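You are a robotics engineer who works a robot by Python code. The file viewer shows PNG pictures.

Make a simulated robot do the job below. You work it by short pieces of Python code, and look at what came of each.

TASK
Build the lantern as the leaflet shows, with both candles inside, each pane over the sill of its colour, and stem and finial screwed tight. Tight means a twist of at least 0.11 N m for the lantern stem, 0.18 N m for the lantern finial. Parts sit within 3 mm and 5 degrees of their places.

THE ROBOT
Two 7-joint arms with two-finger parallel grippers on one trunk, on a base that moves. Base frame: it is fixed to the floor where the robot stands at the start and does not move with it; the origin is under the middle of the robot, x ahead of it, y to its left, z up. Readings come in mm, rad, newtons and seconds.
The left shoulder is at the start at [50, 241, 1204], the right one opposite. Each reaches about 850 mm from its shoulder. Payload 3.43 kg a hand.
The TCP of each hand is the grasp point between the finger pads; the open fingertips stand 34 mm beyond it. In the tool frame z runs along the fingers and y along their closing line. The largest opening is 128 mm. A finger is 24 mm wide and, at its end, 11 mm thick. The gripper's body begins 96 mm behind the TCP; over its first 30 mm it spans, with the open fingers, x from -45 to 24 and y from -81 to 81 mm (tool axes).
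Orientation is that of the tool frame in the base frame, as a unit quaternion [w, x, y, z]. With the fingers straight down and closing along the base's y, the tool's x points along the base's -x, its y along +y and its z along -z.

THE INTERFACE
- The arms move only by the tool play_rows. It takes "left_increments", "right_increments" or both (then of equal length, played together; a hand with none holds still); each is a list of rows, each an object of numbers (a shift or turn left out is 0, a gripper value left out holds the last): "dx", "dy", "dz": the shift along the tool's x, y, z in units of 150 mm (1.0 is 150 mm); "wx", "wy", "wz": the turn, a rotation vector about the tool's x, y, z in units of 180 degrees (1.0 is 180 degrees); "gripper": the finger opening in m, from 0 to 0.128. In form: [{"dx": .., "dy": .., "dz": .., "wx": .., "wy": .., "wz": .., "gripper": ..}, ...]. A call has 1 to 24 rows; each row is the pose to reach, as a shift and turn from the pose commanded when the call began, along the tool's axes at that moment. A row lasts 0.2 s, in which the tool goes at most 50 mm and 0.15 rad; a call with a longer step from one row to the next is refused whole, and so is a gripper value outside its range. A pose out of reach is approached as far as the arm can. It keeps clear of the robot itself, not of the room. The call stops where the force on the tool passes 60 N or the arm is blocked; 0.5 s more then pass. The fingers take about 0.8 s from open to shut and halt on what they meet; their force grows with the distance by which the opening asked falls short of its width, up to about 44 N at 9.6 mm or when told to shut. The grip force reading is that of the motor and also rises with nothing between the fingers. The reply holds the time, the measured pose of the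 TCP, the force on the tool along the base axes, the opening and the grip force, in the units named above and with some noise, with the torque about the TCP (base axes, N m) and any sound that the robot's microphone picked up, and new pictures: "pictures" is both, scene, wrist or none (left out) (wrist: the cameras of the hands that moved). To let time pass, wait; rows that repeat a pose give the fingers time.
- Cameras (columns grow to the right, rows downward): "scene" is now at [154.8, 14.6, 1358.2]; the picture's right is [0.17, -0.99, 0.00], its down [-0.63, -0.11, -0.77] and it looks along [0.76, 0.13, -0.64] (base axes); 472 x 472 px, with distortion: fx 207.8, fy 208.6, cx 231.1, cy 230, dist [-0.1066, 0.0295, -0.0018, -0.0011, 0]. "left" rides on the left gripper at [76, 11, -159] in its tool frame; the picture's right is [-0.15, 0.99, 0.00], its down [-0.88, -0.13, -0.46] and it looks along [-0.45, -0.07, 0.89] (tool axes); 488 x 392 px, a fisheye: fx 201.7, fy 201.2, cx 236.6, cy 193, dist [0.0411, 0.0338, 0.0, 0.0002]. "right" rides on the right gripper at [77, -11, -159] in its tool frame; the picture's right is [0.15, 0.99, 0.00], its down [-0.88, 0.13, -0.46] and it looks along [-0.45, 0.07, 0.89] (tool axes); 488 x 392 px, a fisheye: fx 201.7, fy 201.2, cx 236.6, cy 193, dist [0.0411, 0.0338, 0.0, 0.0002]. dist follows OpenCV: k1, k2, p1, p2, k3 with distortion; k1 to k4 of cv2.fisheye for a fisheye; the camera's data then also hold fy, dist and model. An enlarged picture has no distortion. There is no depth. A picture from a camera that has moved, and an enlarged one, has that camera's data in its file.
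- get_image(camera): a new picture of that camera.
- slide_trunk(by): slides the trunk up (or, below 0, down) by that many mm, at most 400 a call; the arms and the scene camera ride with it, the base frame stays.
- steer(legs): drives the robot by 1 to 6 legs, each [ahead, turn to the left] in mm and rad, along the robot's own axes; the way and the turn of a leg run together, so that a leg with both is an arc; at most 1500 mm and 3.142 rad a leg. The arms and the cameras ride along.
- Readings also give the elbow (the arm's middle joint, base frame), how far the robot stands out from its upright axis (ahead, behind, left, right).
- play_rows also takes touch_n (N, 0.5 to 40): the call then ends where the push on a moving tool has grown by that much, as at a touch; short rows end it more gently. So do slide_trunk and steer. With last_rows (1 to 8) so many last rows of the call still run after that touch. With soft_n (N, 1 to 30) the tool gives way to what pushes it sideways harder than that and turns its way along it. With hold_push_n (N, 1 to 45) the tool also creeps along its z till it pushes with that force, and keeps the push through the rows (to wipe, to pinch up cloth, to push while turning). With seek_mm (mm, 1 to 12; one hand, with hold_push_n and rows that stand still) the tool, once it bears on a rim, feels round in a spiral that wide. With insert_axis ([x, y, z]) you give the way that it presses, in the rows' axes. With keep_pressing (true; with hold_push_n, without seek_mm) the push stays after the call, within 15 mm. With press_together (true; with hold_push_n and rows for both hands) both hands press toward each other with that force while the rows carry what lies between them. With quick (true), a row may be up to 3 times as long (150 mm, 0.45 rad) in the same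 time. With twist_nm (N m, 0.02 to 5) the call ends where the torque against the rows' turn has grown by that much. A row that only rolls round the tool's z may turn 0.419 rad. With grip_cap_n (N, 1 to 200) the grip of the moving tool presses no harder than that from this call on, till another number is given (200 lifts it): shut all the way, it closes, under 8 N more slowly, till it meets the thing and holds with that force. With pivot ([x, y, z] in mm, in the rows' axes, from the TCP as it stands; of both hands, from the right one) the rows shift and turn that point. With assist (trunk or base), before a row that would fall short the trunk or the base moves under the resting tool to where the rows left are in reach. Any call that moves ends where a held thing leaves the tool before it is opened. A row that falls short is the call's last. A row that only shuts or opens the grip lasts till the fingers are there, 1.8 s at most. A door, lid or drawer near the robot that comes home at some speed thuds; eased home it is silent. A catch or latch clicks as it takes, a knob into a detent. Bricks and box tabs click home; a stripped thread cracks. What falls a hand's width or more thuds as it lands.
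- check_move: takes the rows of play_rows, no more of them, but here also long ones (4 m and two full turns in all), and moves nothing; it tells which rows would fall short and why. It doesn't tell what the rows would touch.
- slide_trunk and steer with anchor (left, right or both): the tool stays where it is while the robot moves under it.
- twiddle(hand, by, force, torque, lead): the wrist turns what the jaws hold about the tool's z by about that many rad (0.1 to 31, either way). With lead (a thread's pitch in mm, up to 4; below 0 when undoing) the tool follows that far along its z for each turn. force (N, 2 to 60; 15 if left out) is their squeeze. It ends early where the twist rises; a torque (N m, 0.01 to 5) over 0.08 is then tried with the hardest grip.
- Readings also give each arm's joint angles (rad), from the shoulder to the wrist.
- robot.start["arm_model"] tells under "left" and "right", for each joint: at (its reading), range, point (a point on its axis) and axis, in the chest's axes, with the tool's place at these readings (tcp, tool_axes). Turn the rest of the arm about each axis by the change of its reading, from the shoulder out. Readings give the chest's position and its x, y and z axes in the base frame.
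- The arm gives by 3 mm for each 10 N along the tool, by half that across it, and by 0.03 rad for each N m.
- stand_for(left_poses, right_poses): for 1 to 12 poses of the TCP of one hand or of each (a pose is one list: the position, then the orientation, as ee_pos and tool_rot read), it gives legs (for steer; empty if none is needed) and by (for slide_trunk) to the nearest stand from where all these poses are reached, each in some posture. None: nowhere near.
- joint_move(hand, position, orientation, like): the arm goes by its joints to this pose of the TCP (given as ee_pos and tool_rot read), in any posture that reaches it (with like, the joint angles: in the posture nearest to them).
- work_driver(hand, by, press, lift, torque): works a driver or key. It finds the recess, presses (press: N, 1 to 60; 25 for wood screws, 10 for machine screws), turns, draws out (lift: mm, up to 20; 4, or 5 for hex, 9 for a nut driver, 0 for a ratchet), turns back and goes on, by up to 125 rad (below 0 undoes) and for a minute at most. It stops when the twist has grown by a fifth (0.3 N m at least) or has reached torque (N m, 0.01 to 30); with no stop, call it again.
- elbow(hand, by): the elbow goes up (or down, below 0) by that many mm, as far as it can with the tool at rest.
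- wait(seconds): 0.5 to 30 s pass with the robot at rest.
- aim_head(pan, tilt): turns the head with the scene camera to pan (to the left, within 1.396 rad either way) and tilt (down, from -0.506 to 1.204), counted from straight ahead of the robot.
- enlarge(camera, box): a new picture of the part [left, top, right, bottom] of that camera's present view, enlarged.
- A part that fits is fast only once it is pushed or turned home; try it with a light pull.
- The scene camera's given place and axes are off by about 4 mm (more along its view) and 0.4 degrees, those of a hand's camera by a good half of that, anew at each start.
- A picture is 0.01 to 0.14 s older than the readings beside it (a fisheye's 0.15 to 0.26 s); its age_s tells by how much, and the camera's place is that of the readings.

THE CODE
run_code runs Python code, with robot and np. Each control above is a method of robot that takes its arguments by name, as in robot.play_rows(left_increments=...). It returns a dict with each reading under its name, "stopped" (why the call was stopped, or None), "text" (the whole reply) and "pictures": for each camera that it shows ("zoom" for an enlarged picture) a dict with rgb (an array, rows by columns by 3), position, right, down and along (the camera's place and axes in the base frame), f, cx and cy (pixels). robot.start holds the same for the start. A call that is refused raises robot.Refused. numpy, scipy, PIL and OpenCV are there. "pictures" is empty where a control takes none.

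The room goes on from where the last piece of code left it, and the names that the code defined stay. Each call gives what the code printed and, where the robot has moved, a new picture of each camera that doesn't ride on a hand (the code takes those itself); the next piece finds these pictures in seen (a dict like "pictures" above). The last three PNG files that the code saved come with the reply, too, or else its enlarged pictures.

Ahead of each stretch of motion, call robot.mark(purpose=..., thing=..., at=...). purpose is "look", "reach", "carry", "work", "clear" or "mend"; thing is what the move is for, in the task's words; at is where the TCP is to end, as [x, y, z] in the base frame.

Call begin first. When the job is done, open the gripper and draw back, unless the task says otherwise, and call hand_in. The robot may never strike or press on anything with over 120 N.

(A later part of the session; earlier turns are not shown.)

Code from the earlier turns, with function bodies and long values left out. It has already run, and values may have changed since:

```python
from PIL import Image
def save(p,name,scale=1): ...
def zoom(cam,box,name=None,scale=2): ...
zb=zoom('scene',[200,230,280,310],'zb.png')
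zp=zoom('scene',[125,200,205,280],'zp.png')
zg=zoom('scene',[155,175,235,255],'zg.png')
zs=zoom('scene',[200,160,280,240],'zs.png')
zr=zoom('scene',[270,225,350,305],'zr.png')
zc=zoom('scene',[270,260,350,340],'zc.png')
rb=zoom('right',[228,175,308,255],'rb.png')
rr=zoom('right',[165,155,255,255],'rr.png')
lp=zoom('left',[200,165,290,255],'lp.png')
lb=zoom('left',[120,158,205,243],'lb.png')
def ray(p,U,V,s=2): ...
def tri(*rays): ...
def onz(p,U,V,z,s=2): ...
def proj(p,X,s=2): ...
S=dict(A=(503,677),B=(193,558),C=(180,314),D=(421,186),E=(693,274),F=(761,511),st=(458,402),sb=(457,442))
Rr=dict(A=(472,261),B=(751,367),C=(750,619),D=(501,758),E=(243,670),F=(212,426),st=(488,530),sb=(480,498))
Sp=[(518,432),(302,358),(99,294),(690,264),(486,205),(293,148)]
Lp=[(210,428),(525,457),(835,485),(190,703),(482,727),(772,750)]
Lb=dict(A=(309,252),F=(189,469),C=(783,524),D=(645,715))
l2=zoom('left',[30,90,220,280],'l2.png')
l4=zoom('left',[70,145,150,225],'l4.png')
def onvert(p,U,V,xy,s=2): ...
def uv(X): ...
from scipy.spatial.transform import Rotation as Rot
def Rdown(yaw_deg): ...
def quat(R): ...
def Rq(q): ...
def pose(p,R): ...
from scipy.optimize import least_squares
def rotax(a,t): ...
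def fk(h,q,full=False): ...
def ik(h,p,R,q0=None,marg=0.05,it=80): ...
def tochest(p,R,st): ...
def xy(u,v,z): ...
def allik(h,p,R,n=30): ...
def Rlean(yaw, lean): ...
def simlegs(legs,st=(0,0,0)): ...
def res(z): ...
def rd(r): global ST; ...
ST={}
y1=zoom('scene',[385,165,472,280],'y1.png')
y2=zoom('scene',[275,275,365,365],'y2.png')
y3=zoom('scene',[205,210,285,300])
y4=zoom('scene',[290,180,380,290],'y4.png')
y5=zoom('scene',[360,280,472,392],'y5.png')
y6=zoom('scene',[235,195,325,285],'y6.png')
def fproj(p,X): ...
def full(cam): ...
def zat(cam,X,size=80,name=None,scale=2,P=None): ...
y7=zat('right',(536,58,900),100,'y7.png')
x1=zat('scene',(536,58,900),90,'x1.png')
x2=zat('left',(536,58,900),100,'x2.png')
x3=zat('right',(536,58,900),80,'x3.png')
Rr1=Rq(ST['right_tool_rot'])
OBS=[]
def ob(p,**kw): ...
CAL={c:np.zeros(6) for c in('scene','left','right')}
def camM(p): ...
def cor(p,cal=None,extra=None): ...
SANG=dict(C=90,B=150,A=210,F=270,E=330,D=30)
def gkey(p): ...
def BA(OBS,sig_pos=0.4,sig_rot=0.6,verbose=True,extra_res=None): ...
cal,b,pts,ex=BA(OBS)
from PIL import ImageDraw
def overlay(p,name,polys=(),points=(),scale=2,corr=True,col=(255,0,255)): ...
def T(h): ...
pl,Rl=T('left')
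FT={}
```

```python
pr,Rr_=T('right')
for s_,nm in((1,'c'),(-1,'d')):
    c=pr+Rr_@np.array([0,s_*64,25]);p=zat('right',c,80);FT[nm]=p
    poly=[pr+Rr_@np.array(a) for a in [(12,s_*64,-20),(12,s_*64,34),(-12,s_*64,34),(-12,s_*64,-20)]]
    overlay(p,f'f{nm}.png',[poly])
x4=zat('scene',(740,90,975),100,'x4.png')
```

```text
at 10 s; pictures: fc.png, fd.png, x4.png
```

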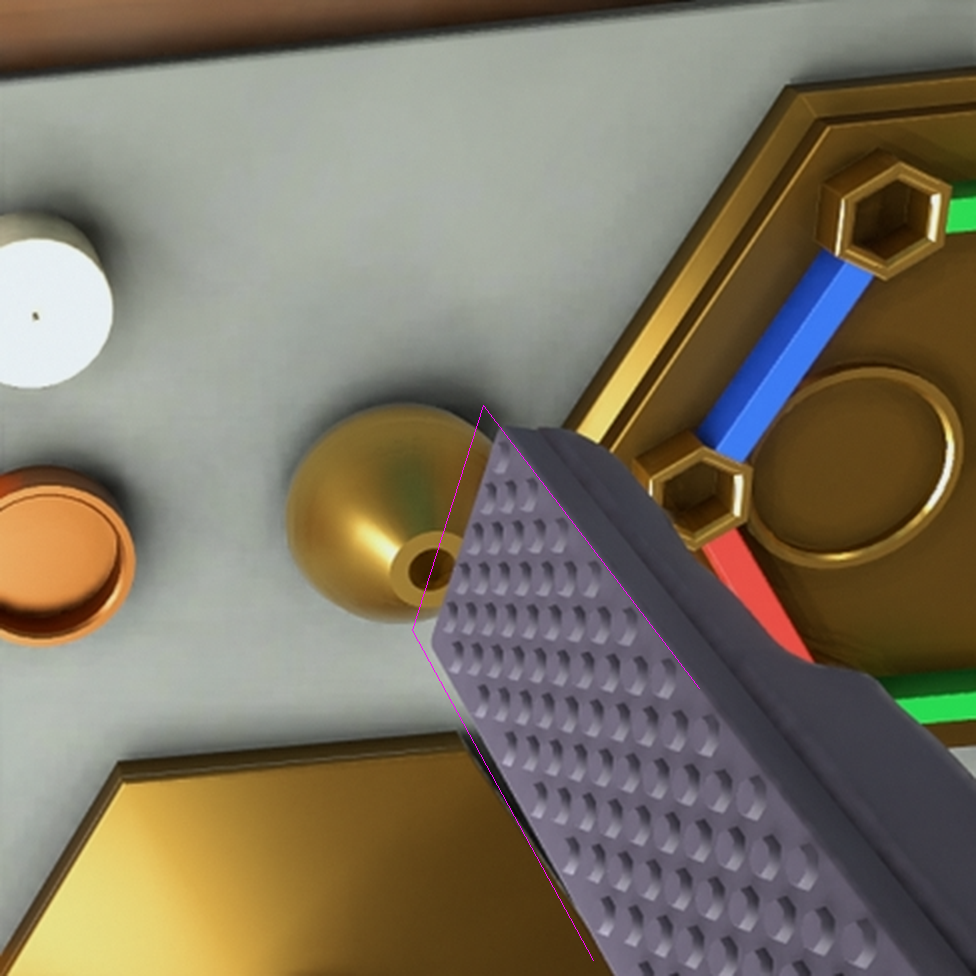

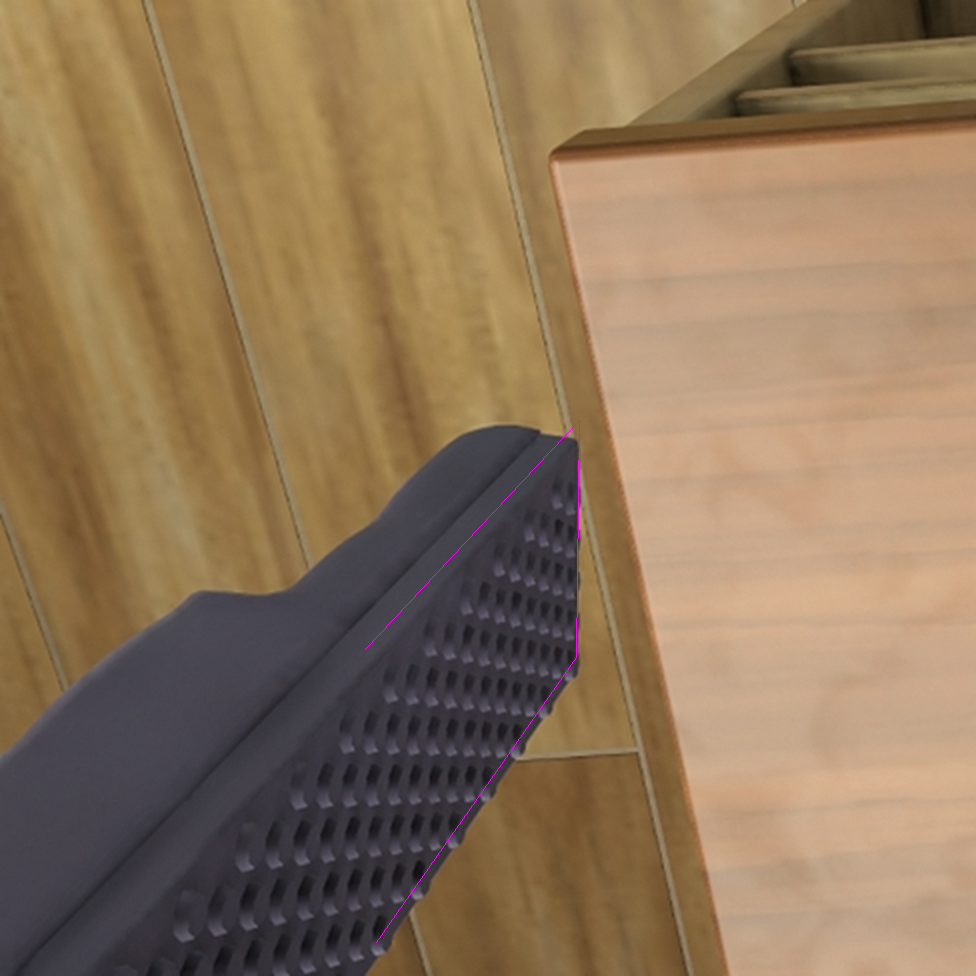

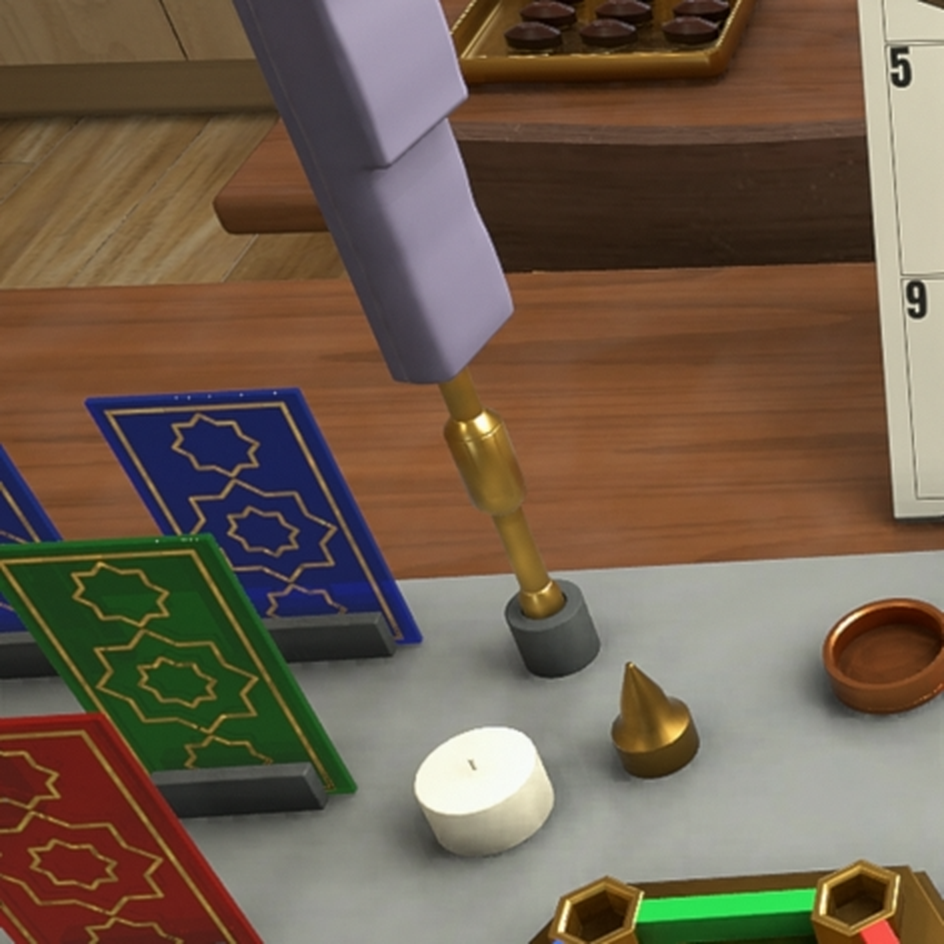

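```python
ob(FT['b'],dome=(300,211),roof=(578,828),F=(606,47),E=(914,261));ob(FT['a'],w1=(127,503));ob(FT['c'],A=(891,220),F=(701,497),w2=(36,315))
ob(x4,w1=(474,769),fin=(630,664))
ob(zg,r1R=(589,454),r1L=(371,400),g1L=(512,273),g1R=(717,320),b1L=(631,165),b1R=(827,205),r1B=(632,787),g1B=(742,644),b1B=(840,520))
ob(FT['a'],r1R=(382,281),r1L=(776,126),g1L=(848,503),b1R=(570,938),r1B=(240,158),g1B=(328,443),b1B=(405,696))
ob(x4,r1R=(104,714),g1R=(210,536),b1R=(299,390),b1L=(86,400),g1B=(357,792),b1B=(423,642))
FOBS=[('a','left',1,(416,361),(414,596)),('b','left',-1,(511,343),(577,562)),('c','right',1,(500,430),(432,645)),('d','right',-1,(577,440),(577,668))]
FPOSE={'left':T('left'),'right':T('right')}
def fing_res(cal,b=None,pts=None,show=False):
    out=[]
    for h in('left','right'):
        p0,R0_=FPOSE[h];E=[];Aa=[]
        for nm,hh,s_,a,c in FOBS:
            if hh!=h: continue
            for xx,uvv in((12,a),(-12,c)):
                o,d=ray(cor(FT[nm],cal[h]),*uvv);o=R0_.T@(o-p0);d=R0_.T@d;X=o+d*(34-o[2])/d[2]
                E.append([X[0]-xx,X[1]-s_*64,s_])
        E=np.array(E)
        ex_=E[:,0].mean();ey=E[:,1].mean();w=(E[:,1]*E[:,2]).mean();yaw=(E[:,0]*E[:,2]).mean()/64
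        out+=[ex_/0.8,ey/0.8,(w-0.6)/0.4,yaw/0.004]
        if show: print(h,'fingertip offsets x,y',ex_,ey,'half-gap excess',w,'yaw',yaw)
    return out
fing_res(CAL,show=True)
cal,b,pts,ex=BA(OBS,extra_res=fing_res);fing_res(cal,show=True)
```

```text
left fingertip offsets x,y 0.14393727383655985 -0.6031620793745027 half-gap excess 0.9557062891254979 yaw -0.004431296891648506
right fingertip offsets x,y -1.641251588600234 1.1187695153239243 half-gap excess 1.2060932626672116 yaw -0.0019350858134807858
rms px 0.9356327111837557 worst [('D', 'scene', array([-0. ,  3.7])), ('F', 'right', array([-3.5,  0.1])), ('E', 'scene', array([-0.1, -3.5])), ('C', 'right', array([ 2.7, -1.3]))]
scene [-4.09 -1.09  0.38  2.37 -3.48  1.67]
left [ 0.49  0.67 -0.71  2.04 -0.25 -0.15]
right [-2.24 -6.37  2.1   2.05  1.02  0.  ]
base [531.89  63.47 917.08  75.15 -14.38 919.23] sd [0.95 0.61 1.4  0.18 0.09 1.42]
b1B [774.44 147.83 888.14] [713.35 335.78 888.14]
b1L [ 793.17  214.52 1001.93] [ 714.9   405.03 1001.93]
b1R [ 771.39  148.91 1005.61] [ 710.12  336.07 1005.61]
cup2 [ 483.35 -161.59  902.16] [508.35 -36.31 902.16]
dome [499.82 -75.31 934.25] [502.85  51.35 934.25]
fin [693.59  68.72 929.23] [654.71 239.05 929.23]
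g1B [707.11 165.37 887.91] [643.77 336.03 887.91]
g1L [ 720.68  229.57 1004.63] [ 640.95  401.58 1004.63]
g1R [ 701.72  165.51 1007.3 ] [ 638.51  334.82 1007.3 ]
mc [508.2  410.4  884.09] [390.17 523.89 884.09]
p0 [ 506.01  240.92 1018.2 ] [ 430.19  359.19 1018.2 ]
p1 [ 521.14  299.28 1018.38] [ 430.34  419.48 1018.38]
p2 [ 535.97  357.76 1018.02] [ 430.16  479.81 1018.02]
p3 [ 569.33  224.81 1018.32] [ 495.53  359.34 1018.32]
p4 [ 584.38  282.95 1017.83] [ 495.65  419.38 1017.83]
p5 [ 599.05  341.48 1017.88] [ 495.3   479.73 1017.88]
r1B [639.76 182.58 887.28] [574.25 335.94 887.28]
r1L [ 653.27  247.41 1004.03] [ 571.22  402.1  1004.03]
r1R [ 636.37  183.55 1005.72] [ 570.73  336.04 1005.72]
rc1 [ 554.01 -160.7   898.48] [576.57 -17.87 898.48]
rc2 [ 618.63 -223.87  899.06] [654.87 -62.99 899.06]
roof [ 640.99 -136.69  932.29] [654.84  27.01 932.29]
stem [ 753.66  100.11 1110.8 ] [ 705.08  284.39 1110.8 ]
w1 [682.94 121.72 909.12] [631.22 287.74 909.12]
w2 [ 416.53 -144.41  910.03] [439.36 -36.29 910.03]
left [-0.12  0.12  0.04 -0.13 -0.16 -0.2 ]
left [ 0.08 -0.18 -0.03  0.26  0.12  0.29]
right [ 0.07 -0.31  0.06  0.44  0.11 -0.37]
right [-1.06  0.2   0.05 -0.28 -0.86  0.64]
right [ 0.74  0.19 -0.09 -0.17  0.78 -0.17]
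scene [ 0.11 -0.04  0.18 -0.04  0.03 -0.38]
scene [ 0.45  0.04 -0.11  0.11  0.21 -0.03]
scene [-0.78 -0.02 -0.06 -0.03 -0.3   0.44]
left fingertip offsets x,y 0.30070737287356053 -0.18520635667843166 half-gap excess 0.49734920245241554 yaw -0.004162395204762137
right fingertip offsets x,y -0.7804268298580439 0.317805736314007 half-gap excess 0.711137379438604 yaw -0.001668274866415853
at 10 s; pictures: none, as the robot has not moved
```

```python
CAL.update({k:v.copy() for k,v in cal.items()});PT=dict(pts)
C0=np.array([b[0],b[1],0.])
def circfit(p,uvs,z):
    P=np.array([onz(cor(p),u,v,z)[:2] for u,v in uvs]);A_=np.c_[2*P,np.ones(len(P))];s=np.linalg.lstsq(A_,(P**2).sum(1),rcond=None)[0]
    return s[:2],np.sqrt(s[2]+s[:2]@s[:2])
def zfromcirc(p,U,V,c,r):
    # height at which the ray meets the near side of an upright cylinder
    o,d=ray(cor(p),U,V);oc=o[:2]-np.array(c)[:2];a=d[:2]@d[:2];bb=2*oc@d[:2];cc=oc@oc-r*r
    t=(-bb-np.sqrt(max(0,bb*bb-4*a*cc)))/(2*a);return (o+t*d)[2]
print('stud bottom z',[zfromcirc(p,*u_,C0,3) for p,u_ in[(zb,(457,449)),(x1,(503,488)),(y2,(456,386))]])
print('floor corner',tri(ray(cor(zb),518,800),ray(cor(x1),655,828),ray(cor(y2),474,804),ray(cor(rb),460,153),ray(cor(y7),614,219)))
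print('base bottom corner',tri(ray(cor(zb),518,868),ray(cor(x1),680,885),ray(cor(y2),457,866),ray(cor(rb),450,102)))
print('sill top corner',tri(ray(cor(zb),251,565),ray(cor(x1),316,715),ray(cor(x2),486,206)),tri(ray(cor(zb),459,641),ray(cor(x1),551,698),ray(cor(x2),293,294)))
ringR=[(292,572),(392,470),(498,578),(398,679),(320,499),(466,645)];ringL=[(543,463),(645,353),(753,462),(650,573)]
for rg in(ringR,ringL):
    c,r_=circfit(x2,rg,908);print('ring',c,r_,uv(np.r_[c,0]-C0))
print('cup2',circfit(rr,[(277,360),(352,295),(431,366),(358,431)],902.2),'inner',circfit(rr,[(286,360),(352,303),(422,366),(358,422)],902.2))
print('cup2 bottom',zfromcirc(zc,570,497,PT['cup2'],23))
print('candle2',circfit(rr,[(357,166),(420,108),(490,172),(425,232)],909.5));print('candle2 bottom',zfromcirc(zc,545,764,PT['w2'],19))
print('candle1',circfit(FT['a'],[(37,505),(120,427),(204,500),(120,582)],909.5));print('candle1 bottom',zfromcirc(zs,336,928,PT['w1'],19))
print('knob',circfit(FT['b'],[(485,815),(570,747),(674,830),(588,904)],932.3),'hole',circfit(FT['b'],[(553,827),(577,807),(603,829),(579,849)],932.3));print('knob bottom',zfromcirc(zr,425,300,PT['roof'],20))
print('dome top',circfit(FT['b'],[(250,210),(298,163),(352,213),(303,260)],934.2),'hole',circfit(FT['b'],[(273,211),(299,186),(328,212),(301,238)],934.2))
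print('dome',circfit(FT['b'],[(215,160),(345,35),(489,170),(360,294)],905))
print('cup1',circfit(y4,[(632,803),(680,768),(783,845),(738,877)],902.2))
st_=PT['stem']
for nm,a in[('tip',(457,68)),('shoulder',(457,118)),('grip top',(450,475)),('grip bottom',(447,560)),('foot top',(444,678)),('holder top',(443,694))]: print(nm,onvert(cor(zs),*a,st_[:2]))
dist=np.dot(np.r_[st_[:2],1050]-cor(zs)['position'],cor(zs)['along']);k=dist/(2*zs['f']);print('rod',37*k,'thread',22*k,'grip',60*k*1.08,'foot',45*k*1.16)
print('finial',zfromcirc(zs,518,912,PT['fin'],12),zfromcirc(zs,518,880,PT['fin'],12), 87*np.dot(np.r_[PT['fin'][:2],895]-cor(zs)['position'],cor(zs)['along'])/(2*zs['f']))
print('holder',circfit(FT['a'],[(149,785),(200,738),(261,785),(205,832)],910))
```

```text
stud bottom z [np.float64(905.6993884520634), np.float64(905.3678284264267), np.float64(905.2211366001225)]
floor corner (array([438.21,  36.98, 904.23]), [0.17, 0.89, 0.69, 0.73, 0.61])
base bottom corner (array([431.71,  35.33, 889.23]), [0.35, 1.15, 0.07, 0.88])
sill top corner (array([474.23, 102.34, 923.03]), [0.6, 2.82, 3.4]) (array([461.08,  54.13, 924.21]), [0.85, 2.78, 3.62])
ring [522.93  28.01] 26.378702878577393 [  0.15 -36.57   0.  ]
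ring [541.3   97.73] 26.597106534216216 [ 0.6  35.52  0.  ]
cup2 (array([ 484.5, -161.3]), np.float64(22.90199179223522)) inner (array([ 484.23, -161.33]), np.float64(20.122157799614))
cup2 bottom 890.6740433636925
candle2 (array([ 416.86, -143.88]), np.float64(18.526656975426476))
candle2 bottom 890.4398476674444
candle1 (array([682.6 , 120.25]), np.float64(18.441189781825553))
candle1 bottom 889.0584398368237
knob (array([ 641.32, -136.8 ]), np.float64(21.84913774586838)) hole (array([ 641.28, -137.35]), np.float64(5.832013095666489))
knob bottom 916.2991067096721
dome top (array([500.33, -75.71]), np.float64(10.220599873923938)) hole (array([500.3 , -75.81]), np.float64(5.506917717559777))
dome (array([500.34, -75.26]), np.float64(28.781960652583155))
cup1 (array([703.92, -10.74]), np.float64(22.119263652941996))
tip [ 753.65  100.16 1110.85]
shoulder [ 753.69   99.89 1097.37]
grip top [753.71  99.69 989.1 ]
grip bottom [753.67 100.04 959.72]
foot top [753.65 100.18 916.23]
holder top [753.62 100.39 910.07]
rod 10.133973606723721 thread 6.0256059283222125 grip 17.74814837069452 foot 14.29711952083725
finial 887.5747211395935 899.9574610540012 25.60704768250514
holder (array([753.86,  98.46]), np.float64(13.016309020881598))
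at 10 s; pictures: none, as the robot has not moved
```

```python
def chestT():
    return np.array(ST['chest position'],float),np.array(ST['chest axes'],float).T
def ikw(h,p,R,q0=None,marg=0.1):
    c,A=chestT();return ik(h,A.T@(np.array(p,float)-c),A.T@R,q0=ST[h+'_joint angles'] if q0 is None else q0,marg=marg)
def fkw(h,q):
    c,A=chestT();p,R,P,_=fk(h,q,True);return c+A@p,A@R,c+P@A.T
q0=np.array(ST['left_joint angles'])
for tg in [(720,105,1185),(690,110,1200)]:
    q1,e,er=ikw('left',tg,Rdown(-28),q0=np.array([2.2,0.66,-1.9,1.0,1.9,-1.7,0.5]),marg=0.15);print(tg,q1,e,er)
    for s in np.linspace(0,1,9):
        p,R,P=fkw('left',q0+(q1-q0)*s);print('  ',p,R[:,2],P[3])
print(robot.check_move(left_increments=[{'dx':-1.0}])['text'])
```

```text
(720, 105, 1185) [ 2.18  0.76 -1.93  1.11  1.93 -1.84  0.33] 6.022854494301331e-05 2.1845043363719254e-07
   [ 560.93  107.39 1201.73] [ 0. -0. -1.] [ 418.44  371.23 1410.61]
   [ 603.93  203.05 1219.24] [ 0.04 -0.16 -0.99] [ 381.71  439.97 1375.59]
   [ 624.27  271.94 1195.28] [ 0.04 -0.33 -0.94] [ 366.02  483.95 1316.75]
   [ 639.15  291.1  1146.65] [-0.02 -0.48 -0.88] [ 376.94  497.92 1253.11]
   [ 654.82  261.11 1101.  ] [-0.12 -0.56 -0.82] [ 411.07  482.8  1204.89]
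   [ 669.22  202.81 1077.83] [-0.23 -0.54 -0.81] [ 456.95  445.25 1187.56]
   [ 681.98  144.23 1082.69] [-0.27 -0.43 -0.86] [ 498.56  395.62 1207.59]
   [ 698.33  107.72 1116.28] [-0.2  -0.23 -0.95] [ 520.07  344.99 1261.03]
   [ 720.  105. 1185.] [ 0.  0. -1.] [ 510.05  302.4  1335.32]
(690, 110, 1200) [ 2.27  0.81 -1.95  1.24  1.97 -1.86  0.41] 0.0005980851338616953 2.647917317828428e-06
   [ 560.93  107.39 1201.73] [ 0. -0. -1.] [ 418.44  371.23 1410.61]
   [ 598.52  201.6  1219.64] [ 0.04 -0.15 -0.99] [ 379.63  439.82 1377.47]
   [ 614.56  267.2  1198.37] [ 0.03 -0.32 -0.95] [ 362.22  484.33 1319.99]
   [ 626.25  283.92 1154.89] [-0.03 -0.47 -0.88] [ 371.93  499.55 1257.48]
   [ 639.23  253.94 1115.54] [-0.13 -0.55 -0.83] [ 405.27  486.45 1210.41]
   [ 650.86  197.94 1097.79] [-0.23 -0.53 -0.81] [ 450.45  451.81 1194.37]
   [ 660.32  142.69 1105.48] [-0.27 -0.42 -0.87] [ 491.08  406.01 1215.63]
   [ 672.59  109.46 1137.88] [-0.19 -0.23 -0.95] [ 511.03  360.09 1269.83]
   [ 690.  110. 1200.] [ 0.  0. -1.] [ 498.77  322.89 1343.83]
every row is in reach
at 10 s; pictures: scene
```

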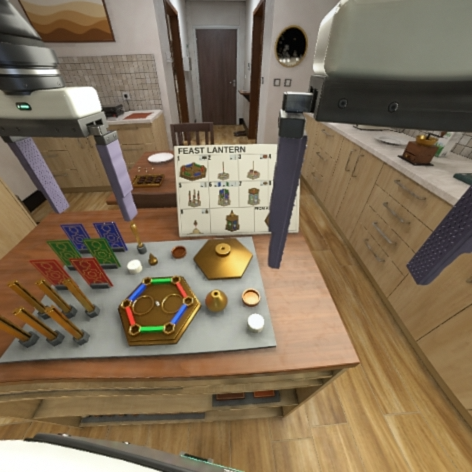

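```python
tg=(680,108,1205);best=[]
for seed in [(2.0,0.8,-1.6,1.2,1.8,-1.95,0.4),(2.2,0.66,-1.9,1.0,1.9,-1.7,0.5),(2.5,0.66,-2.2,1.2,2.2,-1.6,0.3)]:
    q1,e,er=ikw('left',tg,Rdown(-28),q0=np.array(seed),marg=0.08)
    path=np.array([fkw('left',q0+(q1-q0)*s)[0] for s in np.linspace(0,1,21)]);print(q1,e,path[:,2].min(),path[:,1].max());best.append(q1)
robot.mark(purpose='reach',thing='lantern stem',at=[754,100,1088])
try:
    r=rd(robot.joint_move(hand='left',position=list(map(float,tg)),orientation=quat(Rdown(-28)),like=[float(a) for a in best[1]]));print(r['text'])
except robot.Refused as e: print('refused',e)
```

```text
[ 2.2   0.83 -1.79  1.28  1.9  -1.93  0.47] 0.0011184966394167913 1107.3586347106057 286.98318854553077
[ 2.27  0.82 -1.91  1.28  1.96 -1.88  0.45] 0.0002700728537418534 1104.44426525798 283.4103124505865
[ 2.48  0.73 -2.3   1.28  2.18 -1.72  0.36] 0.00037871947855343366 1093.4349803681519 267.6256857244214
t: 15.9
left_ee_pos: [680.0, 108.0, 1205.0]
left_tool_rot: [0.002, 0.24, 0.971, -0.001]
left_wrist_force: [-0.4, 0.2, -1.0]
left_ft_torque: [0.0, 0.01, 0.0]
left_grip_width: 128.1
left_gripper_force: 0.0
left_joint angles: [2.244, 0.831, -1.868, 1.283, 1.941, -1.895, 0.461]
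left_elbow: [499.7, 325.7, 1340.4]
right_ee_pos: [307.8, -166.4, 1240.4]
right_tool_rot: [0.001, 0.248, 0.969, 0.001]
right_wrist_force: [-0.7, 1.0, -0.5]
right_ft_torque: [-0.02, 0.01, 0.0]
right_grip_width: 127.9
right_gripper_force: 0.1
right_joint angles: [2.108, 0.401, -1.22, 1.815, -0.911, 1.932, -1.511]
right_elbow: [177.3, -409.4, 1361.2]
trunk travel left (down, up): [-375.0, 26.0]
robot x, y, heading: [82.4, 35.1, -0.503]
stands out: [536.0, 280.0, 523.0, 408.0]
chest position: [80.6, 34.9, 1203.6]
chest axes: [[0.8769, -0.4807, 0.0], [0.4807, 0.8769, -0.0002], [0.0001, 0.0001, 1.0]]
head pan, tilt: [0.171, 0.696]
stops so far: 1
at 16 s; pictures: scene
```

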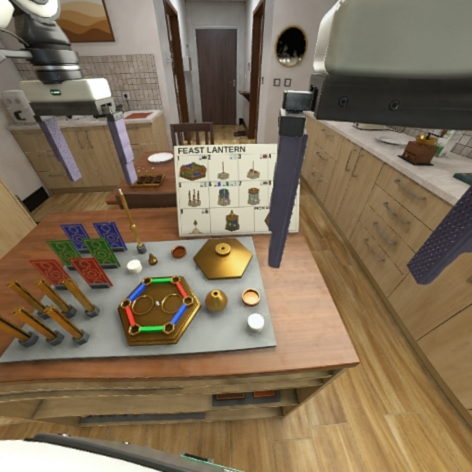

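```python
PL=full('left');pl,Rl=T('left');print('cam in tool',Rl.T@(PL['position']-pl),Rl.T@PL['along']*100)
a1=zat('left',[(753,100,1111),(753,100,900)],100,'a1.png',P=PL)
a2=zat('left',(720,270,980),130,'a2.png',P=PL)
a3=zat('scene',(753,100,1020),90,'a3.png')
```

```text
cam in tool [  75.81   11.43 -159.74] [-45.3   -6.7   88.91]
at 16 s; pictures: a1.png, a2.png, a3.png
```

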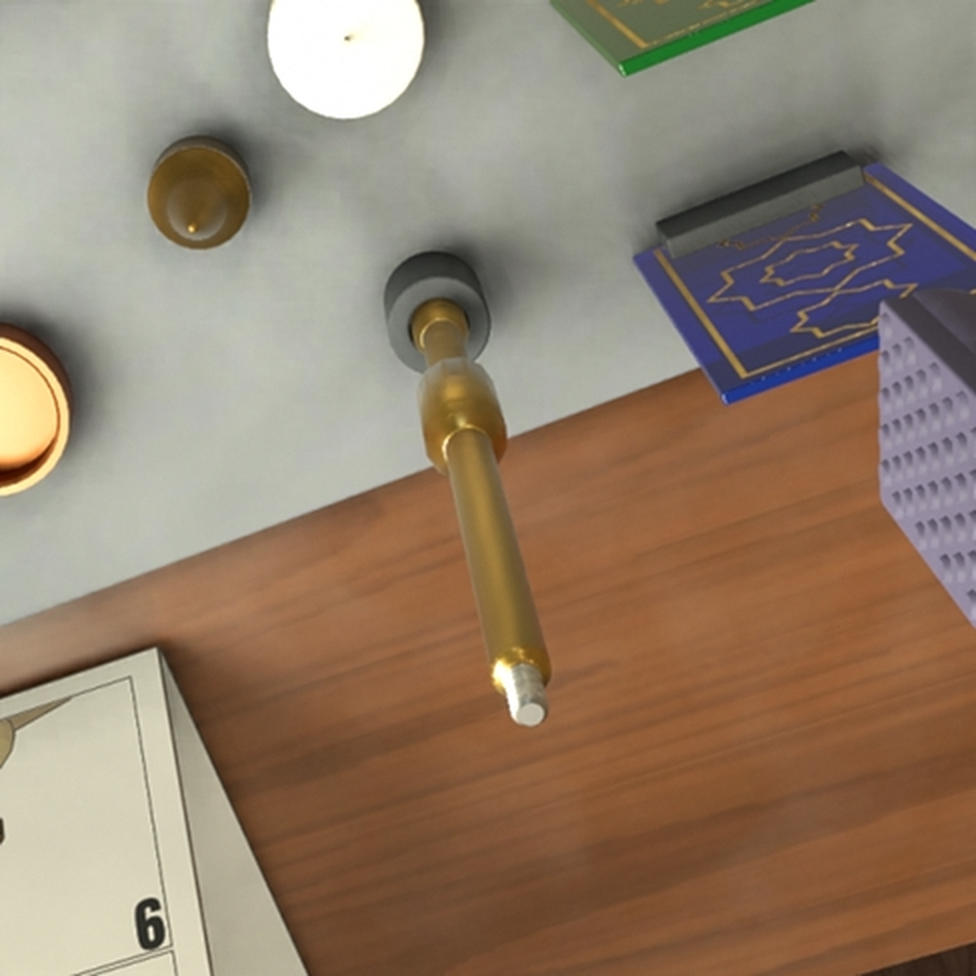

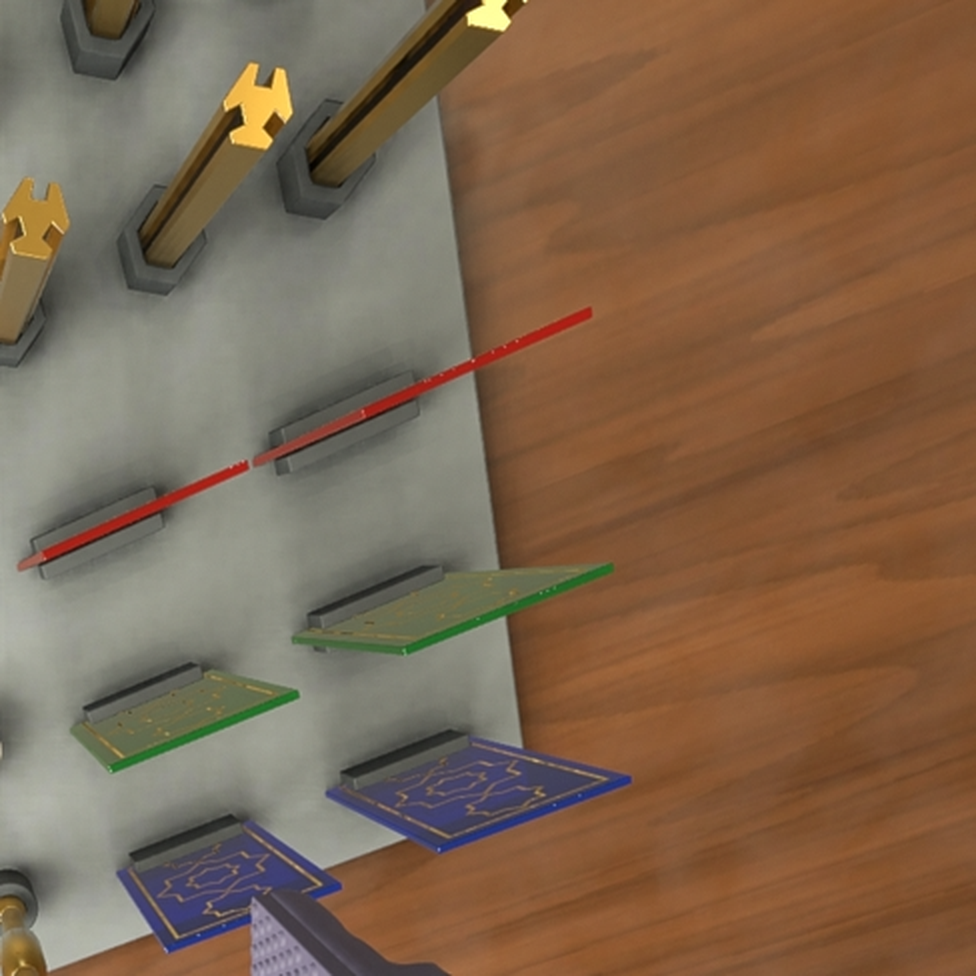

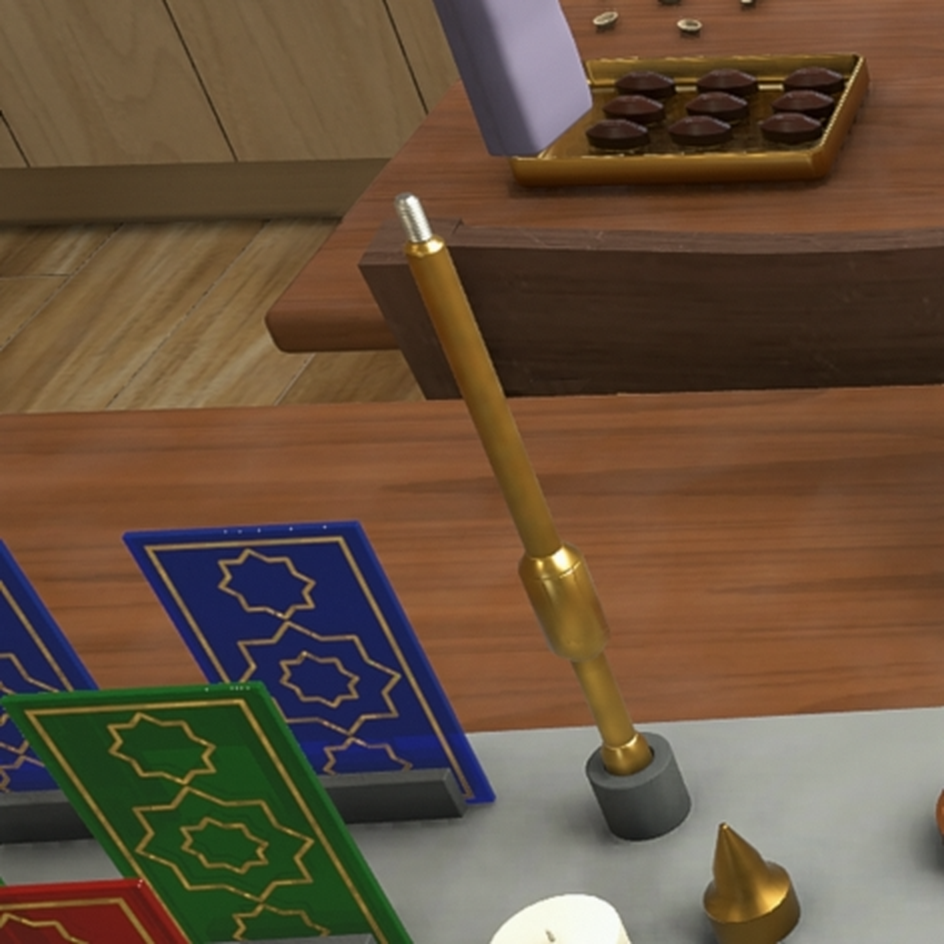

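```python
ob(a1,stem=(530,713),fin=(191,229),w1=(349,37),g1R=(624,70),b1R=(727,398));ob(a3,stem=(405,198),fin=(723,825),b1R=(358,522),b1L=(124,535),g1R=(261,683))
ob(a2,r1R=(44,556),r1L=(247,465),r2R=(363,413),r2L=(591,312),g1R=(112,768),g1L=(298,694),g2R=(405,651),g2L=(612,568),b1R=(169,948),b1L=(340,886),b2R=(439,849),b2L=(631,778),p4=(259,107),p3=(37,219))
ob(zg,r2L=(67,318),r2R=(265,367),g2L=(221,204),g2R=(409,245),b2L=(354,103),b2R=(535,140))
cal,b,pts,ex=BA(OBS,extra_res=fing_res);fing_res(cal,show=True)
CAL.update({k:v.copy() for k,v in cal.items()});PT=dict(pts);C0=np.array([b[0],b[1],0.])
print('holder top centre',onz(cor(a1),441,323,910))
```

```text
rms px 0.9569026969236072 worst [('D', 'scene', array([0.1, 3.8])), ('F', 'right', array([-3.6,  0.1])), ('E', 'scene', array([-0.2, -3.4])), ('fin', 'left', array([ 1.7, -2.8]))]
scene [-4.15 -0.84  0.12  3.17 -3.35  1.74]
left [ 0.41  0.36 -0.56  0.91  0.99 -0.01]
right [-2.47 -6.33  1.89  1.54  0.56  0.15]
base [533.1   63.4  915.66  75.42 -14.39 917.82] sd [0.81 0.56 1.25 0.15 0.08 1.27]
b1B [776.88 148.11 886.51] [715.64 336.66 886.51]
b1L [ 789.86  212.82 1004.25] [ 712.12  402.56 1004.25]
b1R [ 774.34  149.49 1003.98] [ 712.84  337.36 1003.98]
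b2L [ 815.15  310.49 1003.42] [ 712.32  503.46 1003.42]
b2R [ 798.56  246.22 1004.63] [ 712.24  437.08 1004.63]
cup2 [ 484.58 -162.57  900.25] [509.79 -36.95 900.25]
dome [500.95 -75.91 932.73] [504.09  51.06 932.73]
fin [695.1   68.38 928.28] [656.26 239.09 928.28]
g1B [709.13 165.71 886.35] [645.65 336.85 886.35]
g1L [ 722.32  230.07 1003.83] [ 642.41  402.47 1003.83]
g1R [ 706.3   166.91 1004.23] [ 642.6   337.31 1004.23]
g2L [ 747.55  327.71 1002.85] [ 642.56  503.32 1002.85]
g2R [ 730.76  263.7  1004.79] [ 642.22  437.15 1004.79]
mc [509.04 411.2  883.09] [390.79 524.88 883.09]
p0 [ 506.62  241.24 1017.62] [ 430.71  359.65 1017.62]
p1 [ 521.77  299.7  1017.84] [ 430.84  420.04 1017.84]
p2 [ 536.62  358.29 1017.5 ] [ 430.66  480.49 1017.5 ]
p3 [ 569.86  225.14 1017.99] [ 495.97  359.79 1017.99]
p4 [ 584.77  283.36 1017.7 ] [ 495.93  419.89 1017.7 ]
p5 [ 599.92  342.03 1017.32] [ 496.02  480.48 1017.32]
r1B [641.4  182.96 885.83] [575.75 336.72 885.83]
r1L [ 654.44  247.81 1003.44] [ 572.26  402.77 1003.44]
r1R [ 637.89  183.94 1004.64] [ 572.1   336.8  1004.64]
r2L [ 679.18  345.02 1003.3 ] [ 572.04  503.08 1003.3 ]
r2R [ 662.67  280.89 1004.83] [ 572.    436.86 1004.83]
rc1 [ 555.51 -161.7   896.64] [578.27 -18.47 896.64]
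rc2 [ 620.48 -225.22  897.13] [657.   -63.84 897.13]
roof [ 642.7  -137.58  930.82] [656.73  26.58 930.82]
stem [ 755.13   99.9  1110.53] [ 706.56  284.55 1110.53]
w1 [684.87 121.84 907.63] [633.05 288.33 907.63]
w2 [ 417.45 -145.25  908.18] [440.45 -36.88 908.18]
left [-0.07  0.14  0.02 -0.21 -0.16 -0.32]
left [ 0.34  0.18 -0.18 -0.12  0.34  0.38]
left [-0.24 -0.48  0.19  0.44 -0.14  0.03]
right [ 0.01 -0.43  0.01  0.59  0.03 -0.36]
right [-1.3   0.28  0.03 -0.38 -0.9   0.67]
right [ 0.8   0.25 -0.06 -0.23  0.86 -0.2 ]
scene [ 0.16  0.04  0.08 -0.24  0.21 -0.32]
scene [ 0.47  0.01 -0.01  0.26  0.17  0.03]
scene [-0.18  0.03 -0.1  -0.06 -0.29 -0.06]
scene [-0.54 -0.1   0.03  0.08 -0.14  0.38]
left fingertip offsets x,y 0.32930794512640205 0.02482035104519653 half-gap excess 0.432539611570089 yaw -0.004114709871314015
right fingertip offsets x,y -0.9719594886490235 0.02721142972398738 half-gap excess 0.7951902421006416 yaw -0.0019081728184445201
holder top centre [755.89 100.21 910.  ]
at 16 s; pictures: none, as the robot has not moved
```

```python
from scipy.spatial.transform import Slerp
CMD={'left':(np.array(tg,float),Rdown(-28)),'right':(np.array([307.9,-166.3,1240.4]),Rq(ST['right_tool_rot']))}
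def densify(p0,R0,wps):
    # wps: (pos,R,blend radius)
    P=[np.array(p0,float)]+[np.array(w[0],float) for w in wps];Rs=[R0]+[w[1] for w in wps];rad=[0]+[w[2] if len(w)>2 else 0 for w in wps]
    n=len(P);sl=Slerp(np.arange(n),Rot.from_matrix(np.array(Rs)))
    L=[max(np.linalg.norm(P[i+1]-P[i]),1e-6) for i in range(n-1)]
    fa=[0]*n;fb=[0]*n
    for i in range(1,n-1): fa[i]=min(rad[i]/L[i-1],0.95 if i==1 else 0.5);fb[i]=min(rad[i]/L[i],0.95 if i==n-2 else 0.5)
    pts_=[];ts=[]
    for i in range(n-1):
        a=fb[i];c=1-fa[i+1]
        for s in np.linspace(a,max(a,c),40): pts_.append(P[i]+(P[i+1]-P[i])*s);ts.append(i+s)
        if i<n-2 and rad[i+1]>0:
            A_=P[i]+(P[i+1]-P[i])*max(a,c);B_=P[i+1];C_=P[i+1]+(P[i+2]-P[i+1])*fb[i+1]
            for s in np.linspace(0,1,40):
                pts_.append((1-s)**2*A_+2*s*(1-s)*B_+s*s*C_);ts.append((1-s)**2*(i+max(a,c))+2*s*(1-s)*(i+1)+s*s*(i+1+fb[i+1]))
    return np.array(pts_),np.clip(np.array(ts),0,n-1),sl
def plan(h,wps,v=42,w=0.135,N=None,ease=2.0):
    p0,R0=CMD[h];pts_,ts,sl=densify(p0,R0,wps);Rs=sl(ts)
    dp=np.linalg.norm(np.diff(pts_,axis=0),axis=1);dr=(Rs[:-1].inv()*Rs[1:]).magnitude()
    s=np.r_[0,np.cumsum(np.maximum(dp/v,dr/w)+1e-9)];tot=s[-1]
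    def prof(n):
        k=np.arange(n)+0.5;return np.minimum(1,np.minimum((k+0.3)/(ease+0.3),(n-k)/(ease+1.0)))
    n=1
    while prof(n).sum()<tot: n+=1
    if N: n=max(n,N)
    sv=np.cumsum(prof(n));sv=sv/sv[-1]*tot
    tt=np.interp(sv,s,ts);PP=np.stack([np.interp(sv,s,pts_[:,k]) for k in range(3)],1);RR=sl(np.clip(tt,0,ts.max())).as_matrix()
    return [(PP[i],RR[i],tt[i]) for i in range(n)]
def torows(h,path,grip=None):
    p0,R0=CMD[h];rows=[]
    for i,(p,R,t) in enumerate(path):
        d=R0.T@(p-p0)/150;w=Rot.from_matrix(R0.T@R).as_rotvec()/np.pi
        row=dict(dx=d[0],dy=d[1],dz=d[2],wx=w[0],wy=w[1],wz=w[2]);row={k:float(x) for k,x in row.items()}
        if grip is not None:
            g=grip(t) if callable(grip) else grip
            if g is not None: row['gripper']=float(g)/1000
        rows.append(row)
    return rows
def brief(r,hs=('left','right')):
    for h in hs:
        p,R=T(h);e=Rot.from_matrix(R@CMD[h][1].T).as_rotvec()*1000
        print(h,'pos',p,'err',p-CMD[h][0],'rot err mrad',e.round(1),'F',ST[h+'_wrist_force'],'M',ST[h+'_ft_torque'],'w',ST[h+'_grip_width'],'gf',ST[h+'_gripper_force'],'q',np.round(ST[h+'_joint angles'],2))
    known=('t:','left_','right_','trunk travel','robot x','stands out','chest','head pan','stops so far')
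    ex_=[l for l in r['text'].split('\n') if not l.startswith(known)]
    print('t',ST['t'],'chest',ST['chest position'],'|',' ; '.join(ex_))
def play(paths,grips={},check=True,quiet=False,**kw):
    n=max(len(p) for p in paths.values());r=None
    paths={h:list(p)+[p[-1]]*(n-len(p)) for h,p in paths.items()}
    for i0 in range(0,n,24):
        sub={h:p[i0:i0+24] for h,p in paths.items()}
        args={h+'_increments':torows(h,p,grips.get(h)) for h,p in sub.items()}
        if check:
            c=robot.check_move(**args)['text']
            if 'every row is in reach' not in c: print('CHECK:',c);raise RuntimeError('out of reach')
        r=rd(robot.play_rows(**args,**kw))
        for h,p in sub.items():
            CMD[h]=(p[-1][0].copy(),p[-1][1].copy())
            if r['stopped'] or kw.get('hold_push_n') or kw.get('soft_n'): CMD[h]=T(h)
        if r['stopped']: break
    if not quiet: brief(r,list(paths))
    return r
def go(h,wps,grip=None,v=42,w=0.135,N=None,ease=2.0,**kw): return play({h:plan(h,wps,v,w,N,ease)},{h:grip},**kw)
def setgrip(h,g,**kw): return play({h:[(CMD[h][0],CMD[h][1],0)]},{h:g},check=False,**kw)
SP=np.array([755.3,100.0])
Rs_=Rdown(-28)
pa=plan('left',[((*SP,1165),Rs_,25),((*SP,1080),Rs_)])
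for p,R,t in pa: print(p)
r=play({'left':pa},{'left':lambda t:40 if t>0.3 else 70})
PL=full('left');pl,Rl=T('left');print('cam in tool',Rl.T@(PL['position']-pl),Rl.T@PL['along']*100)
a4=zat('left',[(*SP,1100),(*SP,900)],150,P=PL)
overlay(a4,'a4.png',[[(*SP,888),(*SP,1110)],[pl+Rl@np.array([0,0,-40]),pl+Rl@np.array([0,0,190])]])
```

```text
[ 690.96  106.84 1199.18]
[ 715.62  104.22 1186.08]
[ 745.69  101.02 1167.23]
[ 755.3   100.   1133.75]
[ 755.3   100.   1103.89]
[ 755.3   100.   1085.97]
[ 755.3  100.  1080. ]
left pos [ 755.3   99.5 1080.9] err [ 0.  -0.5  0.9] rot err mrad [ 1.  -4.4  4.1] F [-0.1, -0.3, -0.1] M [0.02, 0.04, 0.01] w 40.3 gf 0.1 q [ 1.96  0.78 -1.9   1.11  1.83 -1.65  0.3 ]
t 17.6 chest [80.0, 36.5, 1203.3] | left joints allow a turn about the tool's z of: [3.316, -2.793]
cam in tool [  77.66   11.61 -159.03] [-45.13  -6.72  88.98]
at 18 s; pictures: scene, a4.png
```

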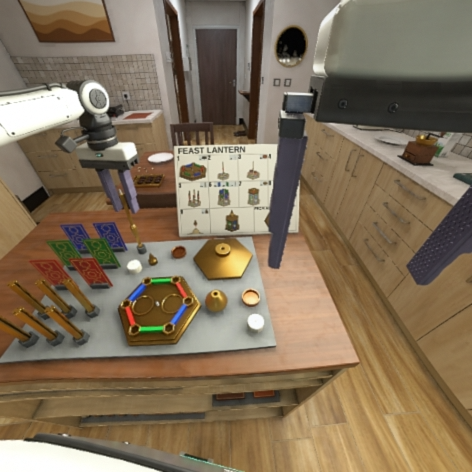

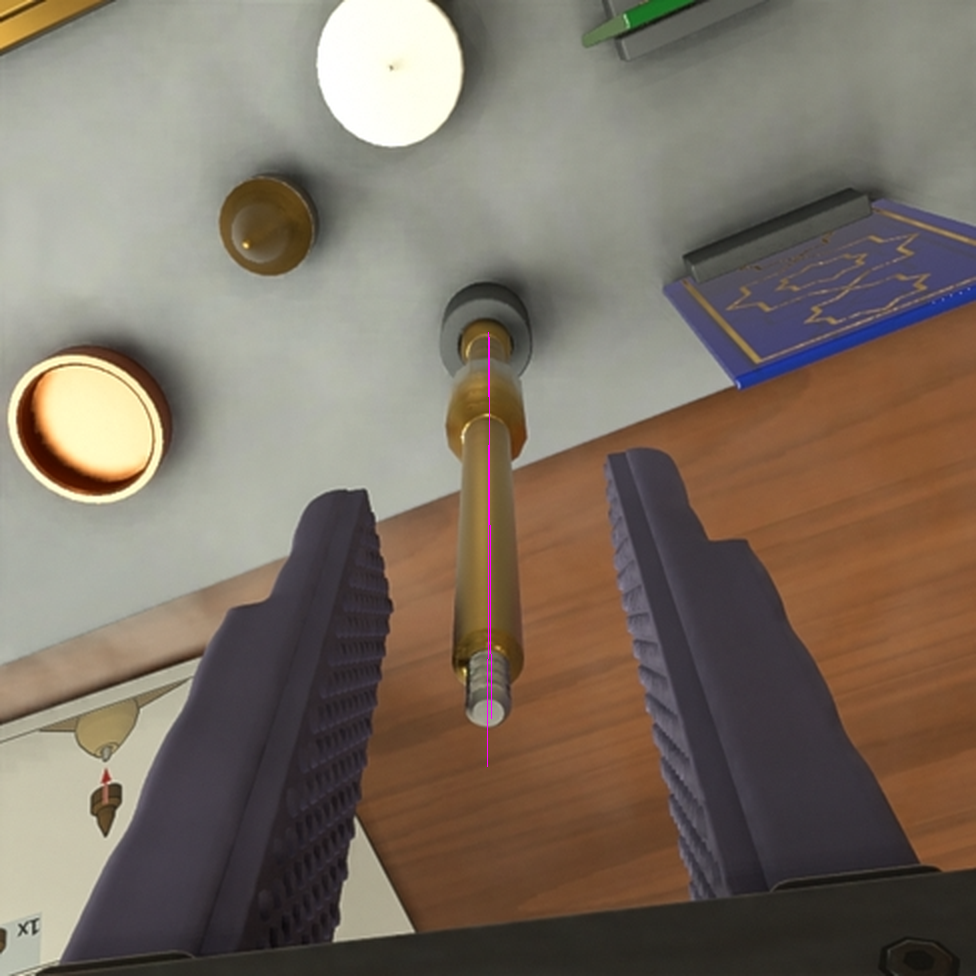

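```python
ob(a4,stem=(488,712),fin=(247,244),w1=(391,68),b1R=(740,383),cup1=(86,429));ob(y4,cup1=(707,823))
a5=zat('scene',(*SP,1100),80,'a5.png')
for p in (x1,a3,a5): print(p['position'],p['along']*1000)
X=onz(cor(a4),488,712,1110.5);print('tip',X,Rl.T@(X-pl))
print(tri(ray(cor(a4),488,712),ray(cor(a1),530,713),ray(cor(a3),405,198)))
a6=zat('scene',(*SP,1200),140,'a6.png')
```

```text
[ 223.1  -26.1 1358.2] [ 726. -249. -641.]
[ 223.1  -26.2 1357.5] [ 725.9 -249.2 -641. ]
[ 223.   -26.5 1358.4] [ 725.9 -249.1 -641.1]
tip [ 753.96  100.43 1110.5 ] [  1.52   0.29 -29.6 ]
(array([ 755.1 ,   99.82, 1110.38]), [1.05, 0.85, 0.28])
at 18 s; pictures: a5.png, a6.png
```

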